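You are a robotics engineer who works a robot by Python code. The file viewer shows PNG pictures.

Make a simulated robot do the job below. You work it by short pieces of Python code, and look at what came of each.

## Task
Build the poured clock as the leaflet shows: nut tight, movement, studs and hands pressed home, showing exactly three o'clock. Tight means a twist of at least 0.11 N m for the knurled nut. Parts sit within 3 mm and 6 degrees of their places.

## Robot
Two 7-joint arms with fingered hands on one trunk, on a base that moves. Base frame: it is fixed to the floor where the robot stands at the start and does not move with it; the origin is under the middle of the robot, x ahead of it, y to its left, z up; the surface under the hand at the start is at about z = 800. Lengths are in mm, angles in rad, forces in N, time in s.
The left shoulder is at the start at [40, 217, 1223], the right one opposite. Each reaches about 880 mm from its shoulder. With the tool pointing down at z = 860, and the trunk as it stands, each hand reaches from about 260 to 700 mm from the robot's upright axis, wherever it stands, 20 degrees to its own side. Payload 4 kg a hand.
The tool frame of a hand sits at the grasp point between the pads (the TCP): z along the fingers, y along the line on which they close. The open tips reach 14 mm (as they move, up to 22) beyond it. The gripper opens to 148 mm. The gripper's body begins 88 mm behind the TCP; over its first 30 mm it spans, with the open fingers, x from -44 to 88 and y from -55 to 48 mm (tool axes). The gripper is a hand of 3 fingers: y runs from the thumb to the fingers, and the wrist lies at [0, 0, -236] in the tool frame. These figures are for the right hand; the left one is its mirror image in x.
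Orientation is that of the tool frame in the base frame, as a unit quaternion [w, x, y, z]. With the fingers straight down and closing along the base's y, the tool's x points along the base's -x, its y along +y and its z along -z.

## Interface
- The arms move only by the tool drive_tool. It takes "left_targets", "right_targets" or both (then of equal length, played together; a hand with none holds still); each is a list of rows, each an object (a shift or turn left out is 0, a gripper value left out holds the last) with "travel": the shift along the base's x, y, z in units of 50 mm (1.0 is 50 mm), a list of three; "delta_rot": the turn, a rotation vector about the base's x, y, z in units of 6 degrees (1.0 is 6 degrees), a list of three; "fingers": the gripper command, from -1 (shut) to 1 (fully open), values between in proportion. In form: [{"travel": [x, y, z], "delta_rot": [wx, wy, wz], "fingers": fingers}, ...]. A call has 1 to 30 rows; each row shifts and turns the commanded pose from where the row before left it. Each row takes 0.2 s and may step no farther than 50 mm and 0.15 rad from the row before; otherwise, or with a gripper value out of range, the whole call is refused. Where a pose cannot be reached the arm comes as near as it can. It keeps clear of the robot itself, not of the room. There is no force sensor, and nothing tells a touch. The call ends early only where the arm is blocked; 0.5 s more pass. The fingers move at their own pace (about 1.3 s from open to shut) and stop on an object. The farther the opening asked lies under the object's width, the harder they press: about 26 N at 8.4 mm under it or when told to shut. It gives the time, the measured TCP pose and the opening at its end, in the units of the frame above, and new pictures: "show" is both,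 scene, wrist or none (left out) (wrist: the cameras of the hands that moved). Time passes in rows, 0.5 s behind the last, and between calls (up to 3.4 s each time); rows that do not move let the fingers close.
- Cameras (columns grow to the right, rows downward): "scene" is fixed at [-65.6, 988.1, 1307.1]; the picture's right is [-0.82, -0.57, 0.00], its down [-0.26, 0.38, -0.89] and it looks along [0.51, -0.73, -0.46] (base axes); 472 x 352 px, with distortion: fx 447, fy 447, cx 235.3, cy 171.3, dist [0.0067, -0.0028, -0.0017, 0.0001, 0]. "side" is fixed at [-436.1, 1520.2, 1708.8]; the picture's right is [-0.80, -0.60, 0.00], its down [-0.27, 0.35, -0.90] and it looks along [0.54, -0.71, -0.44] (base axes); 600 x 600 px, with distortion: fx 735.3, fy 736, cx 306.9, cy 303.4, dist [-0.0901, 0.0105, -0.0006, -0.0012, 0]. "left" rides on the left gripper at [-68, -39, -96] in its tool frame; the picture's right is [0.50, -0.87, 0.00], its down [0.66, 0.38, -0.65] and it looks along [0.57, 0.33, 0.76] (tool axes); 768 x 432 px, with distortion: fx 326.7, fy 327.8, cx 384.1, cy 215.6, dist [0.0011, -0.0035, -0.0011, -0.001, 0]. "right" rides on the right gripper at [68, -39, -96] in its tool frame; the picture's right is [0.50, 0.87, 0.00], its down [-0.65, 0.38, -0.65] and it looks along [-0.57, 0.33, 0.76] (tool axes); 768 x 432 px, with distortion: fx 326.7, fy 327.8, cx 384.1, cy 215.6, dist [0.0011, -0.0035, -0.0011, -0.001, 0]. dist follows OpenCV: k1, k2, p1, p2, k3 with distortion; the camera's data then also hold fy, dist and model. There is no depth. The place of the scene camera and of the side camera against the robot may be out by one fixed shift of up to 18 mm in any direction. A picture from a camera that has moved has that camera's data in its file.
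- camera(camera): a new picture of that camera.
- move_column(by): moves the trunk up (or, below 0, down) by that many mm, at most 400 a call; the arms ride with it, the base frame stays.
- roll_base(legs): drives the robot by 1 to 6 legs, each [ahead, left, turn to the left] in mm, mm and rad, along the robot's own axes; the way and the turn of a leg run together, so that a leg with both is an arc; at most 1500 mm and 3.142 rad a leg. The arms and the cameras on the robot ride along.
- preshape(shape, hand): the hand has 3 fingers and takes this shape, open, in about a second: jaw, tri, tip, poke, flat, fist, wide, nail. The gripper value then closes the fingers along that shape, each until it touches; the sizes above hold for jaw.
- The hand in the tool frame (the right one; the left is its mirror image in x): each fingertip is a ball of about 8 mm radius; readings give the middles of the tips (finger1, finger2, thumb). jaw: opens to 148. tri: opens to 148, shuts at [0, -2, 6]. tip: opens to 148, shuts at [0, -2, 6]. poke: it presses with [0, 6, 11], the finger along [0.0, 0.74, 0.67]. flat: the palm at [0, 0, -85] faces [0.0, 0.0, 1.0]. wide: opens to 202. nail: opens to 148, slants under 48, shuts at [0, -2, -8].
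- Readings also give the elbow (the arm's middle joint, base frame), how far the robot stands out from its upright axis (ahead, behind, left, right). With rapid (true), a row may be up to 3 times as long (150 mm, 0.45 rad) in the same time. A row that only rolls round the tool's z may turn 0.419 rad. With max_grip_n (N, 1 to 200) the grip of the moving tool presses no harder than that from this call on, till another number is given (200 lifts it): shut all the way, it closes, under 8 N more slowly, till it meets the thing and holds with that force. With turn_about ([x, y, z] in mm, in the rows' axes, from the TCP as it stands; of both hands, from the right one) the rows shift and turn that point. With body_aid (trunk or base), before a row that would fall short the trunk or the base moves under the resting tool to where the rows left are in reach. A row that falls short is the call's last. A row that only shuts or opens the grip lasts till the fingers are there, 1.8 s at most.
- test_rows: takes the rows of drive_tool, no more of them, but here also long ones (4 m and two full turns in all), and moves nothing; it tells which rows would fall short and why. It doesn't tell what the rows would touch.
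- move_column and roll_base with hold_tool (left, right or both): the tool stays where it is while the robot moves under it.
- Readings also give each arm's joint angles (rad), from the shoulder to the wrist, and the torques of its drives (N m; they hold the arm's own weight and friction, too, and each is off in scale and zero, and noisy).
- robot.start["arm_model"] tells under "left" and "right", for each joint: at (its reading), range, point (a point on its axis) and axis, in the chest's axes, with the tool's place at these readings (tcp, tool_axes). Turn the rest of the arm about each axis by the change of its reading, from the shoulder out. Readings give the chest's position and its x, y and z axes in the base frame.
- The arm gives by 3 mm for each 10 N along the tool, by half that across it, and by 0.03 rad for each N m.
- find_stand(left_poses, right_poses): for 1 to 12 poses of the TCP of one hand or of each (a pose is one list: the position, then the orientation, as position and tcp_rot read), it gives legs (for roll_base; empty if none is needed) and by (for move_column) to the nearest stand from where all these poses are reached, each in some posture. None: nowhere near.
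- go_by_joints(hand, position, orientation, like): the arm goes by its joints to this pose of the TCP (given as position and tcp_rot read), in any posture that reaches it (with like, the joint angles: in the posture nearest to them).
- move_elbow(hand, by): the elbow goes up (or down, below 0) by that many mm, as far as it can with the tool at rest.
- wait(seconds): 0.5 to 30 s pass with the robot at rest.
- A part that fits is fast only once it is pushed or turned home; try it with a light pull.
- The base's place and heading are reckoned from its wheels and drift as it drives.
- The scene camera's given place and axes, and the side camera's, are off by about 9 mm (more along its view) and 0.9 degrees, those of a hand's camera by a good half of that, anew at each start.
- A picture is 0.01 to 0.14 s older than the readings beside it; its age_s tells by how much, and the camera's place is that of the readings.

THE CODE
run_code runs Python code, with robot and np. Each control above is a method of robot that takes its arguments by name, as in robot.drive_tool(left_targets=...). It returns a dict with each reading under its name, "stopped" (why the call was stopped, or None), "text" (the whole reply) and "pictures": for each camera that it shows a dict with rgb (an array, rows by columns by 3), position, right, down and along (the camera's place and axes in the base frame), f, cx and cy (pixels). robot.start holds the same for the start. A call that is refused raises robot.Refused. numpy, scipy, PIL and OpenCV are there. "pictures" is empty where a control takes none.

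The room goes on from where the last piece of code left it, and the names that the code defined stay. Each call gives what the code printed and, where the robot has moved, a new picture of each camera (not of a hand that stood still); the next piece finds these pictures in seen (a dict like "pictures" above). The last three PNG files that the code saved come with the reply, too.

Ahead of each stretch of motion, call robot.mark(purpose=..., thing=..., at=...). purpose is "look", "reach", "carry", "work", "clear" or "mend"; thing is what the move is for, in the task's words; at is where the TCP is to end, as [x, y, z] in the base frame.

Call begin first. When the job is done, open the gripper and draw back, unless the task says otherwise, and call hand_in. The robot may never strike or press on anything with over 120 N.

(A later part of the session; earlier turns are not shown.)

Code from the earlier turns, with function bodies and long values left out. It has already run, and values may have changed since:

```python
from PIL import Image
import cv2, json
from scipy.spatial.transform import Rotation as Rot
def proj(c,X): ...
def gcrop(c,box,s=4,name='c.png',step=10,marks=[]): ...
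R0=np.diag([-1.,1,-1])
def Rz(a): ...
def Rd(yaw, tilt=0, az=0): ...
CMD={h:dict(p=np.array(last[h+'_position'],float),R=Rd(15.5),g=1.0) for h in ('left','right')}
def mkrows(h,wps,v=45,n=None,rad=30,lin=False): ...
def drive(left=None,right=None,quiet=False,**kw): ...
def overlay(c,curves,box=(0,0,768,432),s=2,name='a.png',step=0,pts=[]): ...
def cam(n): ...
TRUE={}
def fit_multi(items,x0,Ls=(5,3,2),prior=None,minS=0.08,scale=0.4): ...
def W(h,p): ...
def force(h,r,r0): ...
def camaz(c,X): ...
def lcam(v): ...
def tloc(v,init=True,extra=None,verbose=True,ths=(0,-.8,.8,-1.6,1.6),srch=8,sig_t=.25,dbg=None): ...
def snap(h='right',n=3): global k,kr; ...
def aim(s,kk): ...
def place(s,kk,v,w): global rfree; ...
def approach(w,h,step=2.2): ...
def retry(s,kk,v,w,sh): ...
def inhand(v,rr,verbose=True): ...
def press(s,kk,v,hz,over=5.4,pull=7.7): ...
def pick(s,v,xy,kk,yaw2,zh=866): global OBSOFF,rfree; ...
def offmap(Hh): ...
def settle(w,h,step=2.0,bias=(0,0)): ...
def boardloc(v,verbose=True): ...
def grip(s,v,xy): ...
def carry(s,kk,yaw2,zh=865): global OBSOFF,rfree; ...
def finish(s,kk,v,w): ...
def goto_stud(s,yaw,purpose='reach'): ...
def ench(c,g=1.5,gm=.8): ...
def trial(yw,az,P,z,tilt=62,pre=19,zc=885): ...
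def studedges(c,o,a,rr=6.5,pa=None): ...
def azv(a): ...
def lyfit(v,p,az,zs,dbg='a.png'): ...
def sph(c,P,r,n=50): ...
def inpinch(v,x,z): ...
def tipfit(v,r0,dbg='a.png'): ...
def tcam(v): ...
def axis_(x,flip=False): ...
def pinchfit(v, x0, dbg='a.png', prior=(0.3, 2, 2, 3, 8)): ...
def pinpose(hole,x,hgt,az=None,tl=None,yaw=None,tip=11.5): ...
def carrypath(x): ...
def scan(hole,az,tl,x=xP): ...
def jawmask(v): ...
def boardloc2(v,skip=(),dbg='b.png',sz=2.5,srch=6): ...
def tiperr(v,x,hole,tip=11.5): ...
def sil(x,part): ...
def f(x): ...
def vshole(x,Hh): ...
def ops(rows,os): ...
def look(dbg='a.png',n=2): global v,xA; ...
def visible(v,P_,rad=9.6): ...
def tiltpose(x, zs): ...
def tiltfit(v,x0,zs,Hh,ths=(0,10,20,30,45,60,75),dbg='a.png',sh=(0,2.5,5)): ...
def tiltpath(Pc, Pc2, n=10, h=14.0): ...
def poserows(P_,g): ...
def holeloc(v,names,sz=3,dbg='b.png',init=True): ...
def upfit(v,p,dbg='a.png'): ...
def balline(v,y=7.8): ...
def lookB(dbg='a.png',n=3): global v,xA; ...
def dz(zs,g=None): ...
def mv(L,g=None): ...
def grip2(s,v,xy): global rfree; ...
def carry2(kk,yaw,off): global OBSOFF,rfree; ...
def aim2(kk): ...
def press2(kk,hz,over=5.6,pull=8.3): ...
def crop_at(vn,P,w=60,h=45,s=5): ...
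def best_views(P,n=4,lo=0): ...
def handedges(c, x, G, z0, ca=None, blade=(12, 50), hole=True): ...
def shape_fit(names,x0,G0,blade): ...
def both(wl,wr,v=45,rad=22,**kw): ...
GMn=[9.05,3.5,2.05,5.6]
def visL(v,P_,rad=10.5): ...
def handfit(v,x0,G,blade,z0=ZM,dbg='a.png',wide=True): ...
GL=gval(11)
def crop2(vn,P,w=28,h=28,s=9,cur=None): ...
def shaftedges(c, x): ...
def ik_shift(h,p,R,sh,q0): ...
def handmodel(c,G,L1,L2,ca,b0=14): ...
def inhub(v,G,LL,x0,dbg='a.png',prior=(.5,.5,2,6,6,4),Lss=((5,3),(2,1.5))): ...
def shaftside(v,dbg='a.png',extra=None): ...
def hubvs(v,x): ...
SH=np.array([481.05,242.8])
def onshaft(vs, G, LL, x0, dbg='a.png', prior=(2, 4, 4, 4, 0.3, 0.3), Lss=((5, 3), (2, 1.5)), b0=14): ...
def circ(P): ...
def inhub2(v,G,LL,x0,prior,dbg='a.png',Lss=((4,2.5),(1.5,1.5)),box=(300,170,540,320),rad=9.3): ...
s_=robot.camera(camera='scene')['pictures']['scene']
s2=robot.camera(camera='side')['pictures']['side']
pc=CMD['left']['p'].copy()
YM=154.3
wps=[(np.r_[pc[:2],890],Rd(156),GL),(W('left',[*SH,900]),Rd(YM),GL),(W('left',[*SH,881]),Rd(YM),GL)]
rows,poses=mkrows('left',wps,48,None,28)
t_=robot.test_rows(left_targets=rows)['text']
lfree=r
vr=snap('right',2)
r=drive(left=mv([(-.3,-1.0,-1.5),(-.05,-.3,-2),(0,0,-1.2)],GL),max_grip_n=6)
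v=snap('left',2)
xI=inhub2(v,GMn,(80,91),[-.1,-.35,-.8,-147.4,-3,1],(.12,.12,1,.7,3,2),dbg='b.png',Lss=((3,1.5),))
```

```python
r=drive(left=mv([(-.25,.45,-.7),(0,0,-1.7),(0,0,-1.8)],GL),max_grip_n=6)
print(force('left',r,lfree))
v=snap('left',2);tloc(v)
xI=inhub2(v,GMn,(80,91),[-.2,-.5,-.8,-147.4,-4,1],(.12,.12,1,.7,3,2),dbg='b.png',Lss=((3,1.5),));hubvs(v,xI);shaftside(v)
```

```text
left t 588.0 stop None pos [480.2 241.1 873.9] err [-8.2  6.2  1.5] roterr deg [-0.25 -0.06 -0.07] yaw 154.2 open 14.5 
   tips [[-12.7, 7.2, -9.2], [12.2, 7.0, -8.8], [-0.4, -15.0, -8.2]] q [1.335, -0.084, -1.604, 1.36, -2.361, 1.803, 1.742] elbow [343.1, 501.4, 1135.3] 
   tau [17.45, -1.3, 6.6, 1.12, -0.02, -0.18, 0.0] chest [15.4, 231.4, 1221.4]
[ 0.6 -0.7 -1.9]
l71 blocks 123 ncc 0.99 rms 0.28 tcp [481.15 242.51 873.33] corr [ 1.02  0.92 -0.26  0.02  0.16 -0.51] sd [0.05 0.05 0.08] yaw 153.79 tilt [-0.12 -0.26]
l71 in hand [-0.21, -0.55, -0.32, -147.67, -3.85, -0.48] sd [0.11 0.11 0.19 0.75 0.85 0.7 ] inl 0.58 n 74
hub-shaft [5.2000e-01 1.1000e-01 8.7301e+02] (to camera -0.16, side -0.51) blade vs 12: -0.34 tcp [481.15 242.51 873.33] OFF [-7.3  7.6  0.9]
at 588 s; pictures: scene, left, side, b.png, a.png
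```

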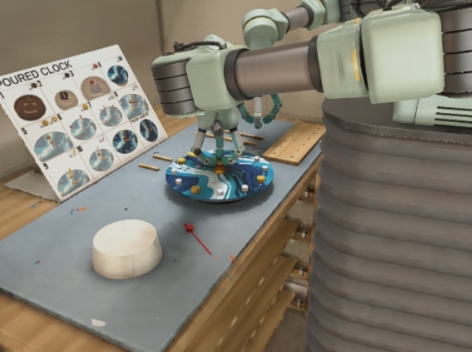

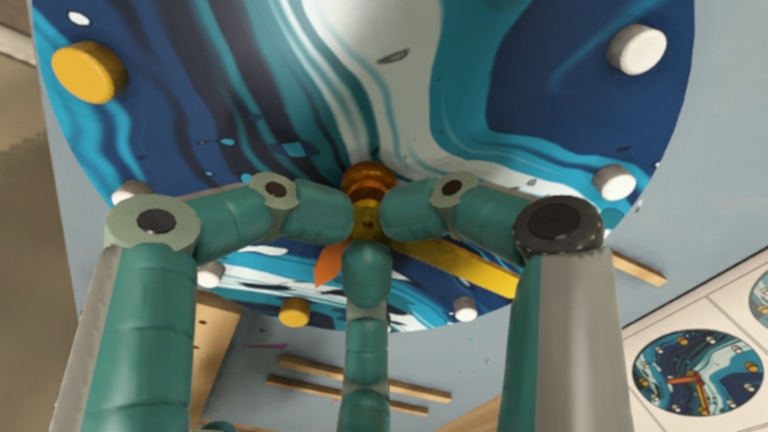

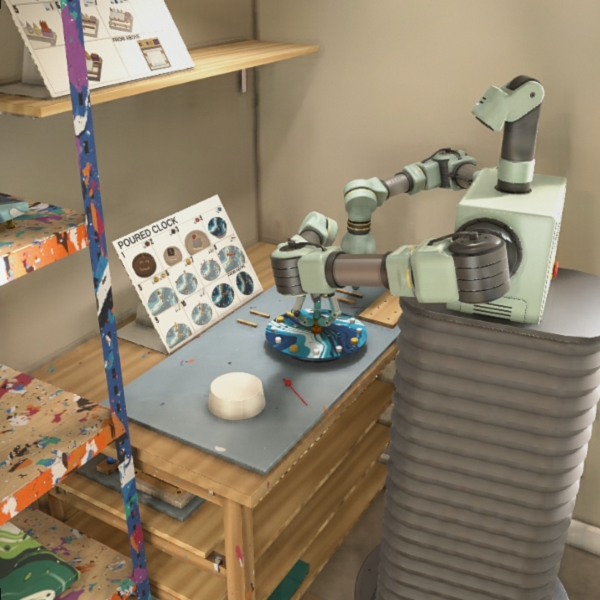

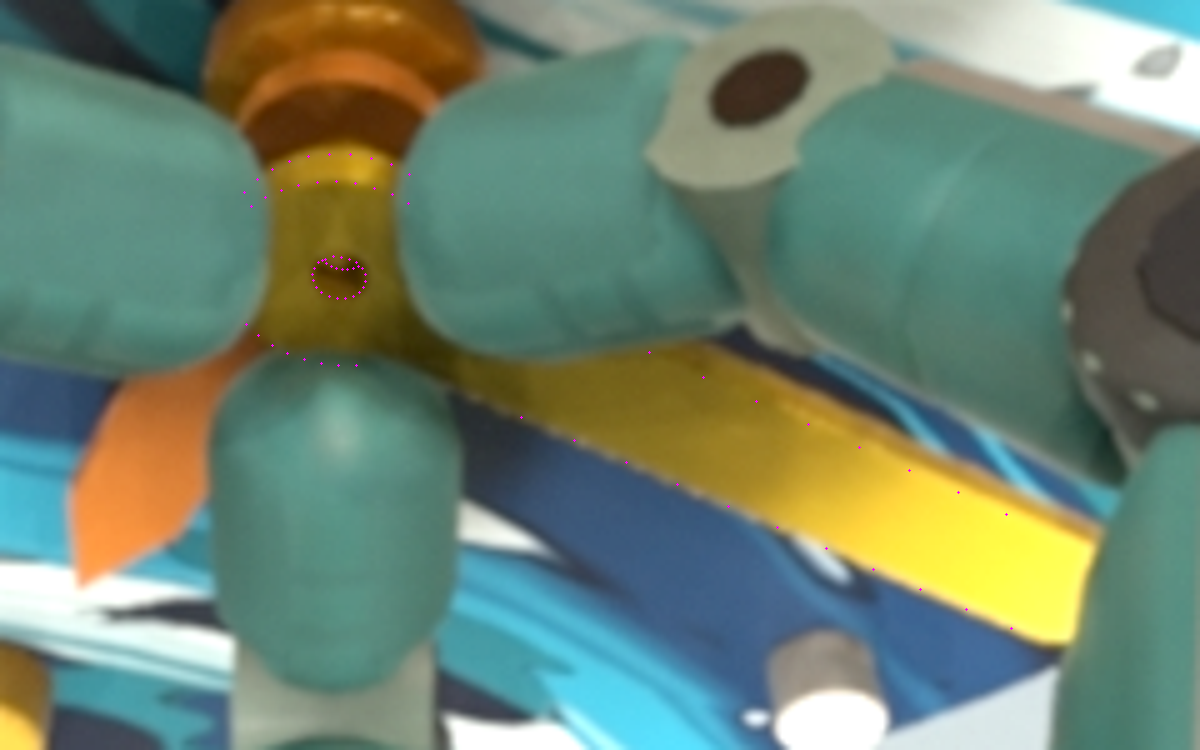

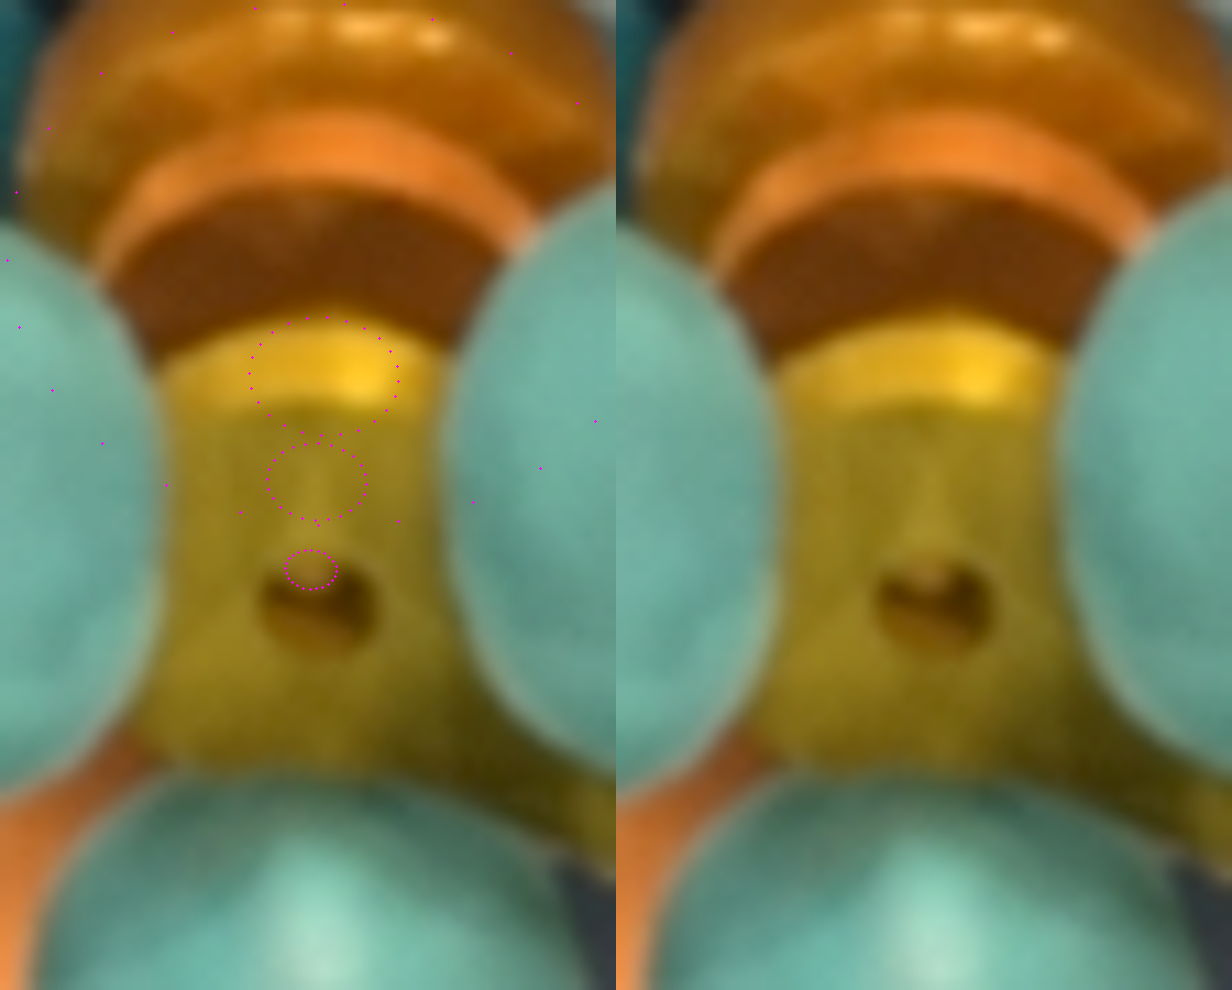

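```python
robot.mark(purpose='work',thing='minute hand',at=[481.0,242.8,865.0])
r=drive(left=mv([(-.3,0,-1.2),(0,0,-1.6),(0,0,-1.6),(0,0,-1.6)],GL),max_grip_n=6)
print(force('left',r,lfree))
v=snap('left',2);tloc(v)
xI=inhub2(v,GMn,(80,91),[-.2,-.5,-.5,-147.5,-3,0],(.3,.3,1,.7,3,2),dbg='b.png',Lss=((3,1.5),));hubvs(v,xI);shaftside(v)
```

```text
left t 589.4 stop None pos [480.  242.7 866.5] err [-8.1  7.8  0.1] roterr deg [-0.25 -0.06 -0.07] yaw 154.2 open 14.5 
   tips [[-12.7, 7.2, -9.2], [12.2, 7.0, -8.8], [-0.4, -15.0, -8.2]] q [1.323, -0.086, -1.609, 1.353, -2.368, 1.792, 1.745] elbow [341.3, 501.8, 1129.6] 
   tau [16.93, -2.04, 6.21, 1.08, 0.06, -0.07, -0.02] chest [15.3, 231.4, 1221.4]
[ 0.1 -0.7 -2.9]
l72 blocks 125 ncc 0.99 rms 0.32 tcp [480.46 242.2  866.61] corr [ 0.64  0.37 -0.2  -0.01  0.1  -0.47] sd [0.05 0.05 0.07] yaw 153.78 tilt [-0.1  -0.25]
l72 in hand [-0.4, -0.7, -0.3, -147.57, -4.53, -8.08] sd [0.37 0.28 0.5  0.6  0.79 1.11] inl 0.64 n 73
hub-shaft [ 8.0000e-02 -1.6000e-01  8.6631e+02] (to camera -0.18, side 0.01) blade vs 12: -0.25 tcp [480.46 242.2  866.61] OFF [-7.7  7.2  0.2]
at 589 s; pictures: scene, left, side, b.png, a.png
```

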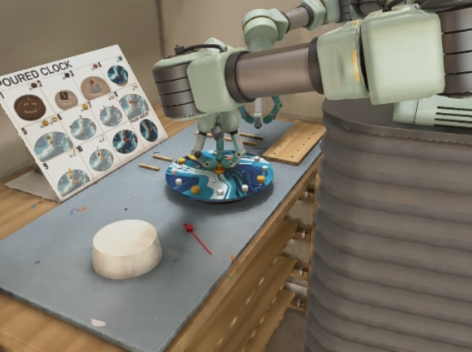

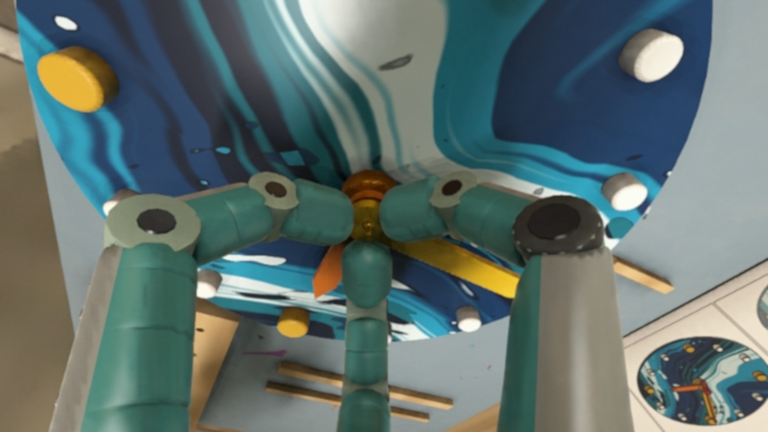

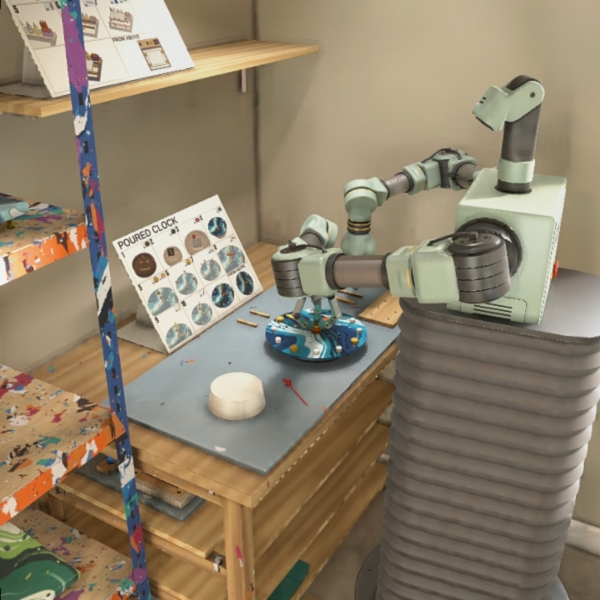

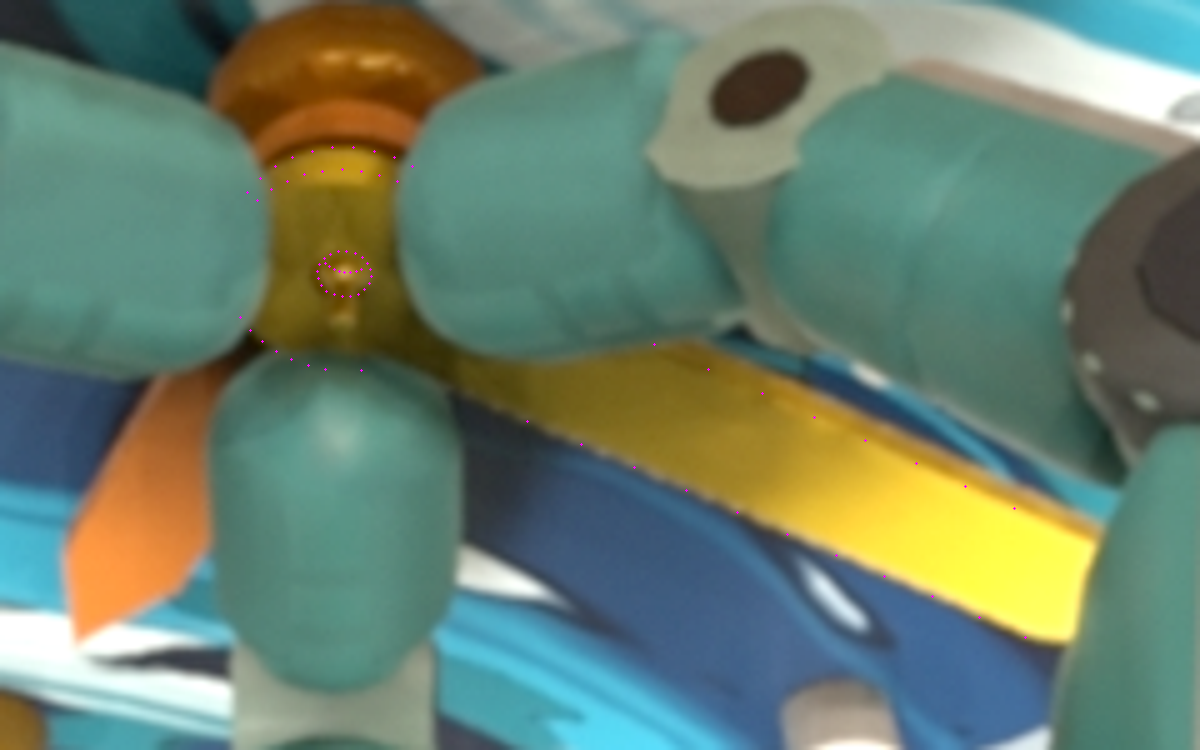

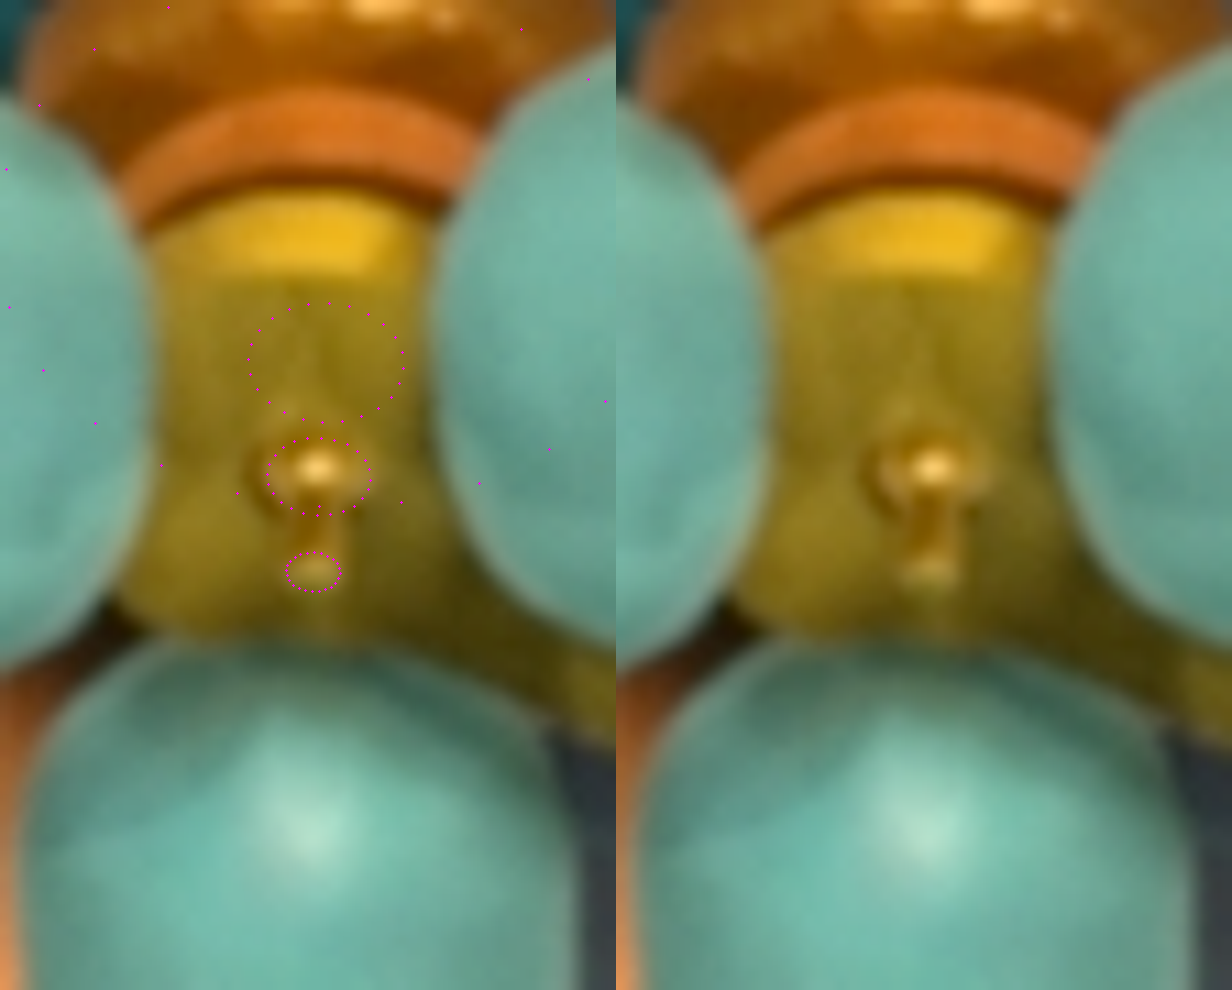

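```python
r=drive(left=mv([(0.1,0.1,-1.5),(0,0,-1.5),(0,0,-1.5),(0,0,-1)],GL),max_grip_n=8)
print(force('left',r,lfree))
v=snap('left',2);tloc(v)
xI=inhub2(v,GMn,(80,91),[-.2,-.5,0,-147.5,-1,0],(.3,.3,1,.7,3,.5),dbg='b.png',Lss=((4,2,1.5),));hubvs(v,xI);shaftside(v)
```

```text
left t 590.3 stop None pos [481.5 241.4 864.4] err [-6.8  6.4  3.5] roterr deg [-0.25 -0.06 -0.07] yaw 154.2 open 15.3 
   tips [[-11.8, 7.4, -10.3], [12.2, 7.0, -8.8], [0.3, -14.8, -8.1]] q [1.319, -0.087, -1.611, 1.349, -2.37, 1.787, 1.744] elbow [339.8, 500.3, 1129.0] 
   tau [13.52, -2.03, 4.15, 0.57, 0.14, -0.27, -0.1] chest [15.0, 232.5, 1221.3]
[  0.4  -2.  -11.3]
l73 blocks 126 ncc 0.99 rms 0.33 tcp [480.71 242.33 865.3 ] corr [-0.1   0.97  0.25  0.02  0.08 -0.48] sd [0.05 0.05 0.07] yaw 153.80 tilt [ 0.02 -0.27]
l73 in hand [-0.33, -2.09, 1.68, -147.71, -2.79, -5.31] sd [0.38 0.29 0.53 0.66 0.84 0.85] inl 0.56 n 71
hub-shaft [  0.88   1.26 866.98] (to camera 0.67, side -1.39) blade vs 12: -0.37 tcp [480.71 242.33 865.3 ] OFF [-7.5  7.3  4.4]
at 590 s; pictures: scene, side, b.png, a.png
```

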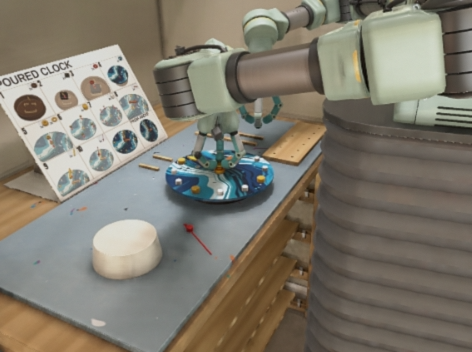

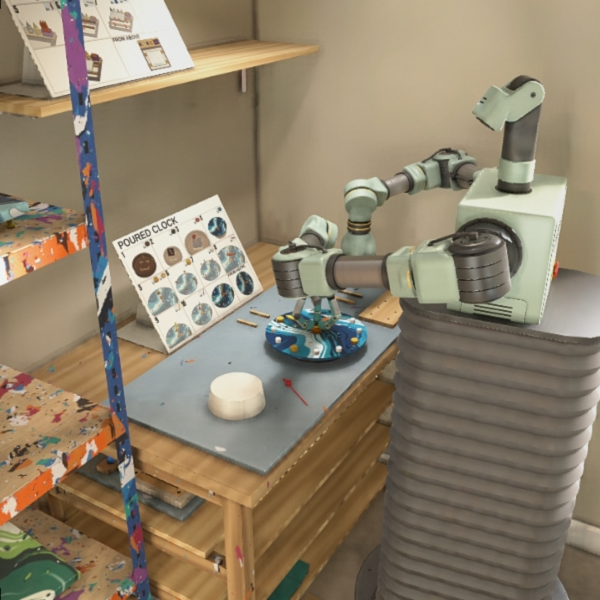

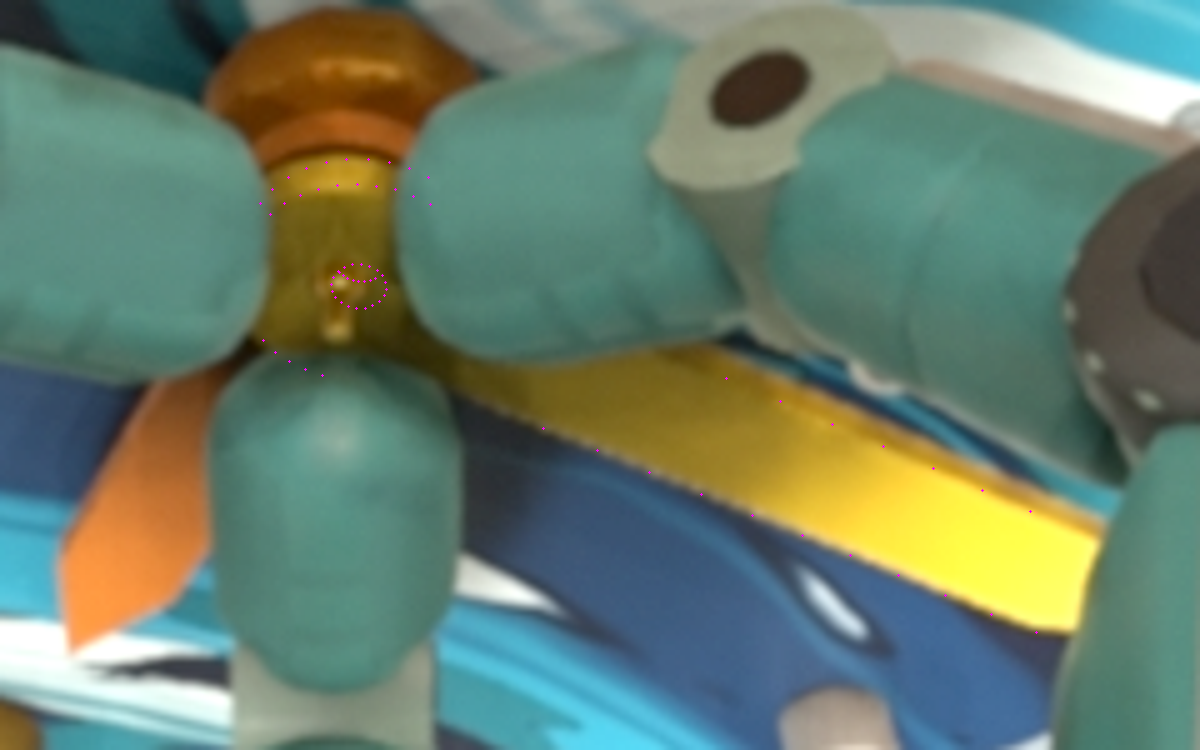

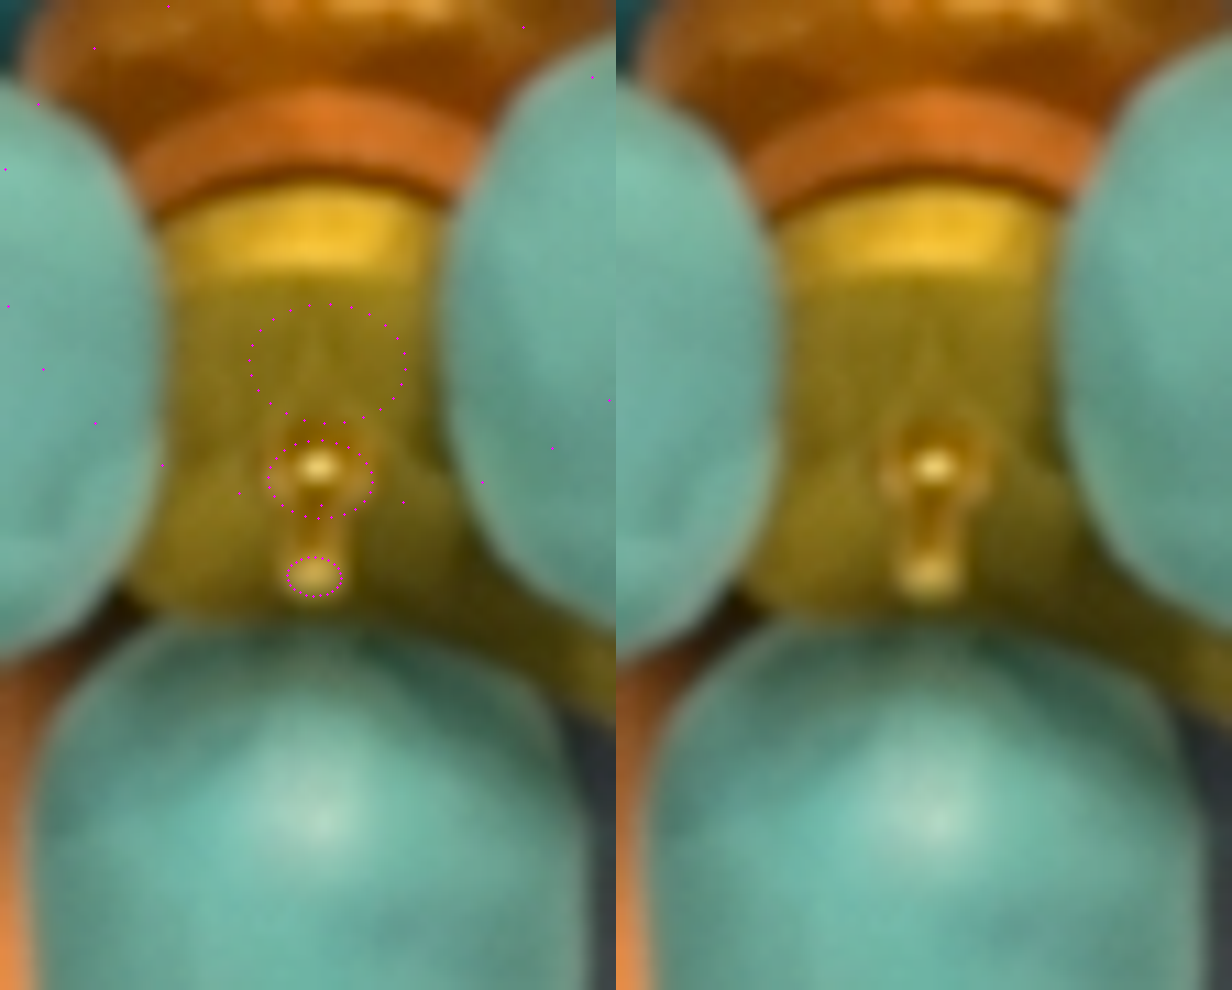

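```python
v1=v;r1=r
r=drive(left=dz([2.5,2.5,1.5,1.3],GL),max_grip_n=8)
print(force('left',r,lfree))
v=snap('left',2);tloc(v)
Image.fromarray(np.vstack([crop_at(v1,np.r_[SH+[15,0],868],130,55,4),crop_at(v,np.r_[SH+[15,0],868],130,55,4)])).save('c.png');shaftside(v)
```

```text
left t 591.8 stop None pos [481.  241.4 868. ] err [-7.2  6.4 -0.7] roterr deg [-0.09  0.14  0.05] yaw 154.3 open 14.1 
   tips [[-12.0, 7.0, -9.0], [13.1, 7.5, -8.4], [-0.3, -15.5, -8.2]] q [1.328, -0.086, -1.609, 1.353, -2.363, 1.796, 1.742] elbow [341.4, 500.0, 1134.1] 
   tau [17.79, -2.03, 6.5, 0.79, 0.1, -0.05, -0.09] chest [15.1, 232.2, 1222.2]
[ 0.1 -0.4 -1.5]
l74 blocks 124 ncc 0.99 rms 0.32 tcp [480.34 242.93 868.72] corr [ 0.02  1.61  0.38 -0.01  0.1  -0.48] sd [0.05 0.05 0.07] yaw 153.83 tilt [-0.26 -0.15]
at 592 s; pictures: scene, left, side, c.png, a.png
```

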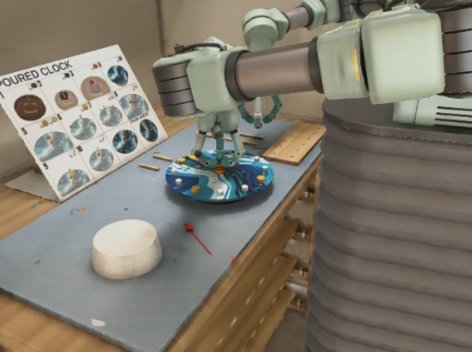

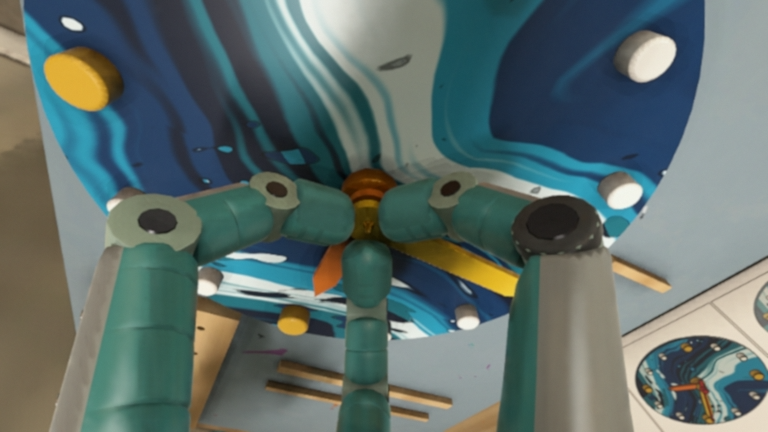

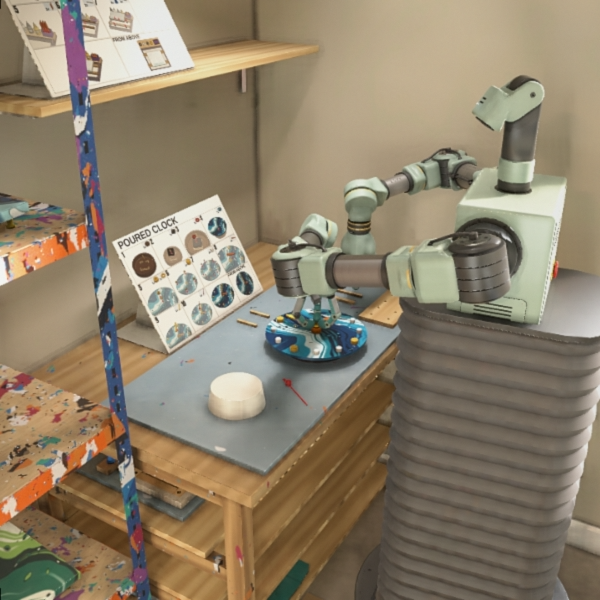

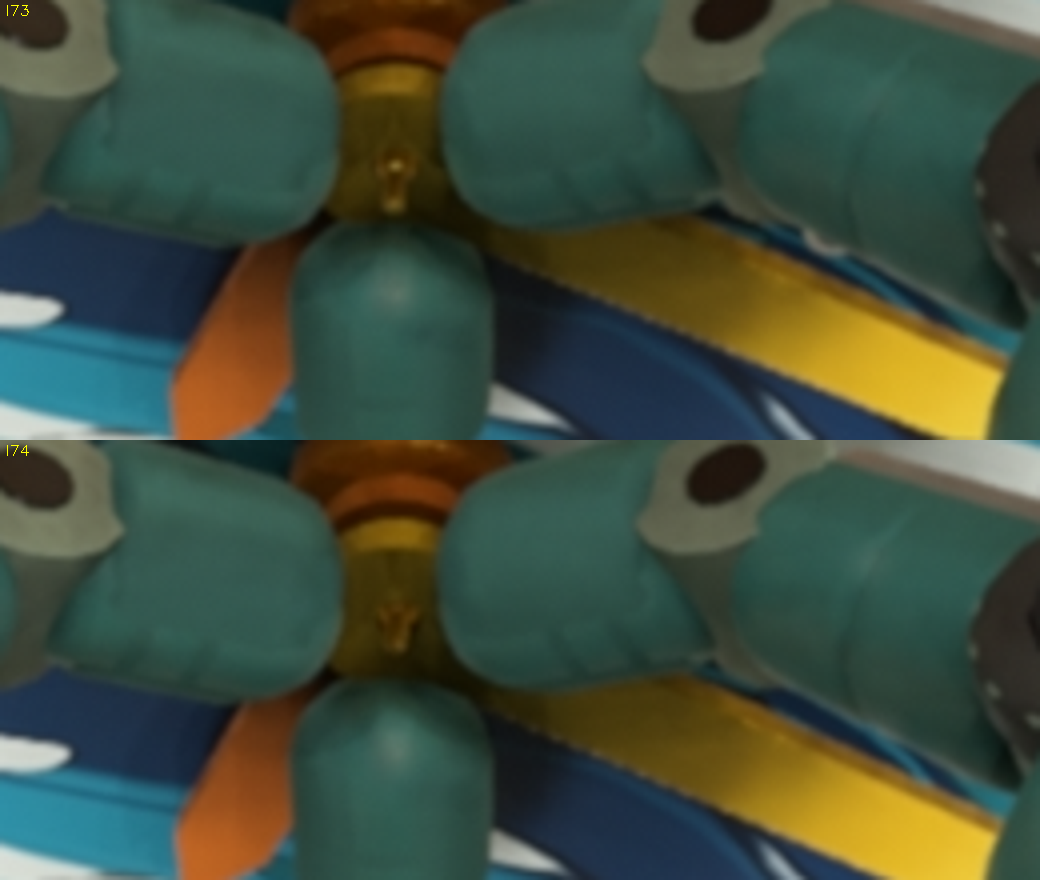

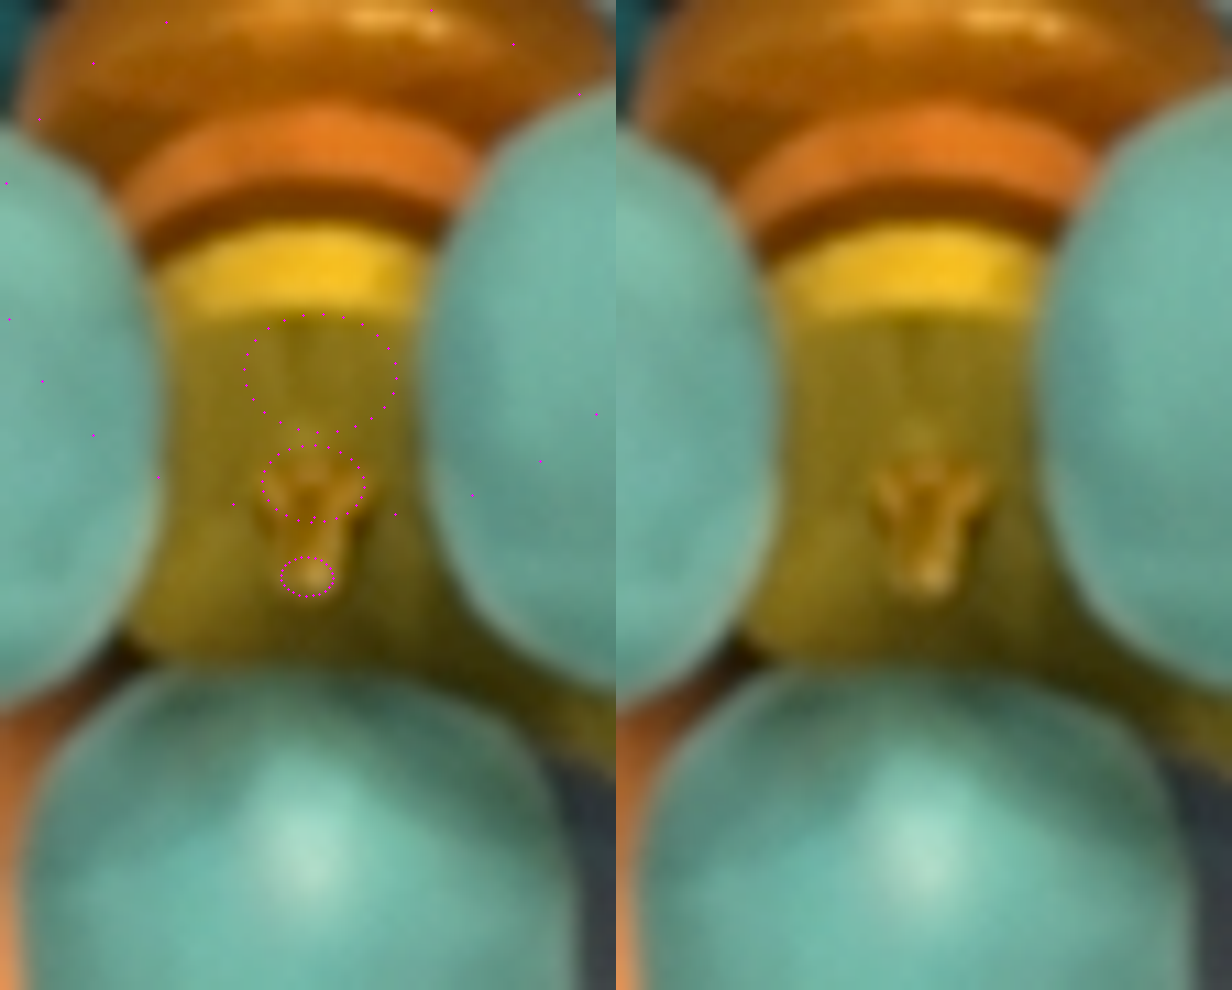

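```python
from scipy.ndimage import map_coordinates
def zprofile(v,r_=9.05,z=(856,873),da=(-12,-6,0,6,12),ctr=None):
    c=cam(v);ctr=SH if ctr is None else ctr;az=camaz(c,np.r_[ctr,865]);zs=np.arange(z[0],z[1],.05);out=0
    for a in da:
        P_=np.c_[np.tile(ctr+r_*azv(az+a)[:2],(len(zs),1)),zs];uv=proj(c,P_)
        out=out+np.stack([map_coordinates(c['rgb'][...,j].astype(float),[uv[:,1],uv[:,0]],order=3) for j in range(3)],1)
    return zs,out/len(da)
def zplot(vs,name='a.png',**kw):
    ims=[]
    for q in vs:
        zs,pr=zprofile(q,**kw);im=np.repeat(np.clip(pr*1.5,0,255).astype(np.uint8)[::-1,None,:],60,1);im=cv2.resize(im,(150,len(zs)*3),interpolation=cv2.INTER_LINEAR)
        for z_ in range(int(zs[0])+1,int(zs[-1])+1):
            y=int((zs[-1]-z_)/.05*3+1);cv2.line(im,(0,y),(25,y),(255,255,255),1);cv2.putText(im,str(z_),(28,y+4),0,.4,(255,255,255),1)
        cv2.putText(im,q,(90,15),0,.5,(0,255,255),1);ims.append(im)
        g=np.linalg.norm(np.gradient(np.log(pr+8),axis=0),axis=1);pk=[i for i in range(3,len(g)-3) if g[i]==g[i-3:i+4].max() and g[i]>.012]
        print(q,'tcp z %.2f'%TRUE[q][0][2],[(round(zs[i],2),round(g[i]*100)) for i in pk])
    Image.fromarray(np.hstack(ims)).save(name)
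zplot(['l62','l64','l69','l70','l71','l72','l73','l74'],ctr=np.array([481.1,242.85]))
```

```text
l62 tcp z 859.95 [(np.float64(857.75), 1), (np.float64(863.2), 3), (np.float64(870.5), 3), (np.float64(871.9), 2)]
l64 tcp z 860.20 [(np.float64(857.3), 1), (np.float64(859.4), 2), (np.float64(861.65), 1), (np.float64(863.5), 2), (np.float64(870.05), 2)]
l69 tcp z 881.19 [(np.float64(859.05), 5), (np.float64(863.7), 3)]
l70 tcp z 876.84 [(np.float64(859.25), 4), (np.float64(863.7), 3), (np.float64(864.85), 1), (np.float64(871.45), 2)]
l71 tcp z 873.33 [(np.float64(859.05), 5), (np.float64(863.65), 6), (np.float64(869.95), 1), (np.float64(871.95), 7)]
l72 tcp z 866.61 [(np.float64(859.2), 5), (np.float64(860.6), 1), (np.float64(863.75), 8), (np.float64(865.35), 10), (np.float64(866.65), 2), (np.float64(868.25), 1), (np.float64(869.7), 3), (np.float64(870.5), 1)]
l73 tcp z 865.30 [(np.float64(856.4), 1), (np.float64(859.2), 6), (np.float64(863.45), 7), (np.float64(864.85), 9), (np.float64(866.2), 1), (np.float64(867.65), 1), (np.float64(869.3), 4), (np.float64(870.35), 1)]
l74 tcp z 868.72 [(np.float64(859.4), 4), (np.float64(863.7), 7), (np.float64(866.55), 10), (np.float64(868.0), 2), (np.float64(869.4), 1), (np.float64(871.05), 6), (np.float64(871.9), 2)]
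at 592 s; pictures: a.png
```

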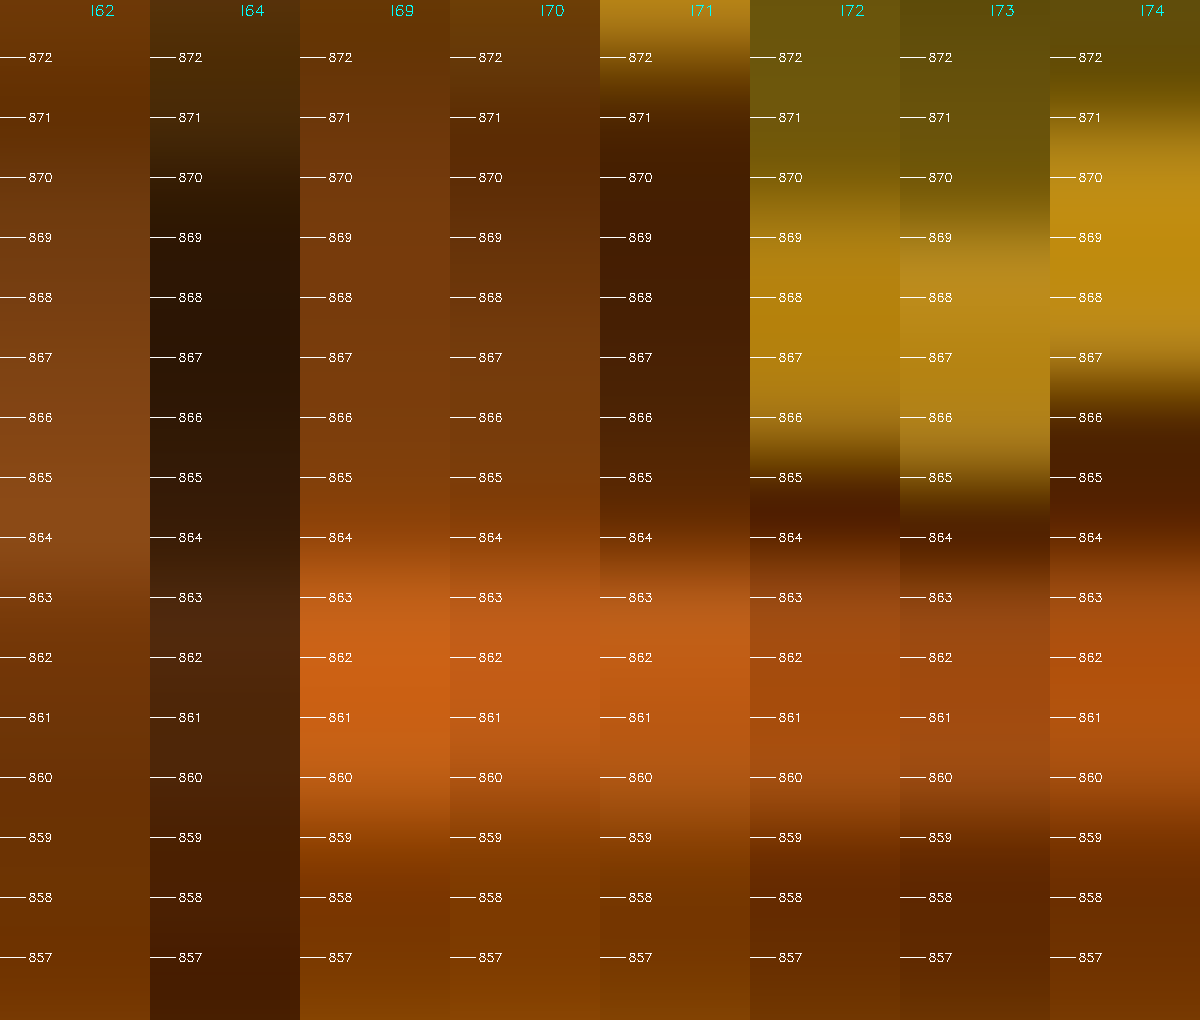

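```python
robot.mark(purpose='work',thing='minute hand',at=[481.0,242.8,874.5])
r=drive(left=mv([(.2,-.2,2.8),(0,0,3)],GL),max_grip_n=7)
print(force('left',r,lfree))
v=snap('left',2);tloc(v);shaftside(v)
zplot(['l74',v],'b.png',ctr=np.array([481.1,242.85]),z=(858,880))
xI=inhub2(v,GMn,(80,91),[-.2,-.5,-1.5,-147.5,-2,0],(.2,.2,1,.7,3,1),dbg='c.png',Lss=((4,1.5),));hubvs(v,xI)
```

```text
left t 592.5 stop None pos [480.8 242.1 875. ] err [-7.6  7.2  0.5] roterr deg [-0.09  0.14  0.05] yaw 154.3 open 14.1 
   tips [[-12.0, 7.0, -9.0], [13.1, 7.5, -8.4], [-0.3, -15.5, -8.2]] q [1.339, -0.087, -1.606, 1.358, -2.358, 1.805, 1.742] elbow [342.6, 498.6, 1137.8] 
   tau [18.45, -2.14, 6.79, 0.87, 0.13, 0.0, -0.1] chest [15.3, 232.2, 1222.2]
[-0.1 -0.3 -0.1]
l75 blocks 121 ncc 0.99 rms 0.29 tcp [480.6  242.09 874.46] corr [ 0.45  0.66  0.01 -0.01  0.13 -0.45] sd [0.05 0.05 0.08] yaw 153.83 tilt [-0.27 -0.15]
l74 tcp z 868.72 [(np.float64(859.4), 4), (np.float64(863.7), 7), (np.float64(866.55), 10), (np.float64(868.0), 2), (np.float64(869.4), 1), (np.float64(871.05), 6), (np.float64(871.9), 2), (np.float64(878.35), 1)]
l75 tcp z 874.46 [(np.float64(859.3), 6), (np.float64(863.85), 5), (np.float64(865.05), 1), (np.float64(871.2), 2), (np.float64(873.35), 7), (np.float64(874.7), 2), (np.float64(876.0), 2), (np.float64(877.75), 5), (np.float64(878.6), 2)]
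l75 in hand [-0.18, -0.58, -1.36, -147.27, 1.34, 2.79] sd [0.17 0.14 0.24 0.7  0.86 0.65] inl 0.65 n 65
hub-shaft [-3.000e-02 -2.700e-01  8.731e+02] (to camera -0.22, side 0.16) blade vs 12: 0.10 tcp [480.6  242.09 874.46] OFF [-7.8  7.2 -0. ]
at 593 s; pictures: scene, left, side, a.png, b.png, c.png
```

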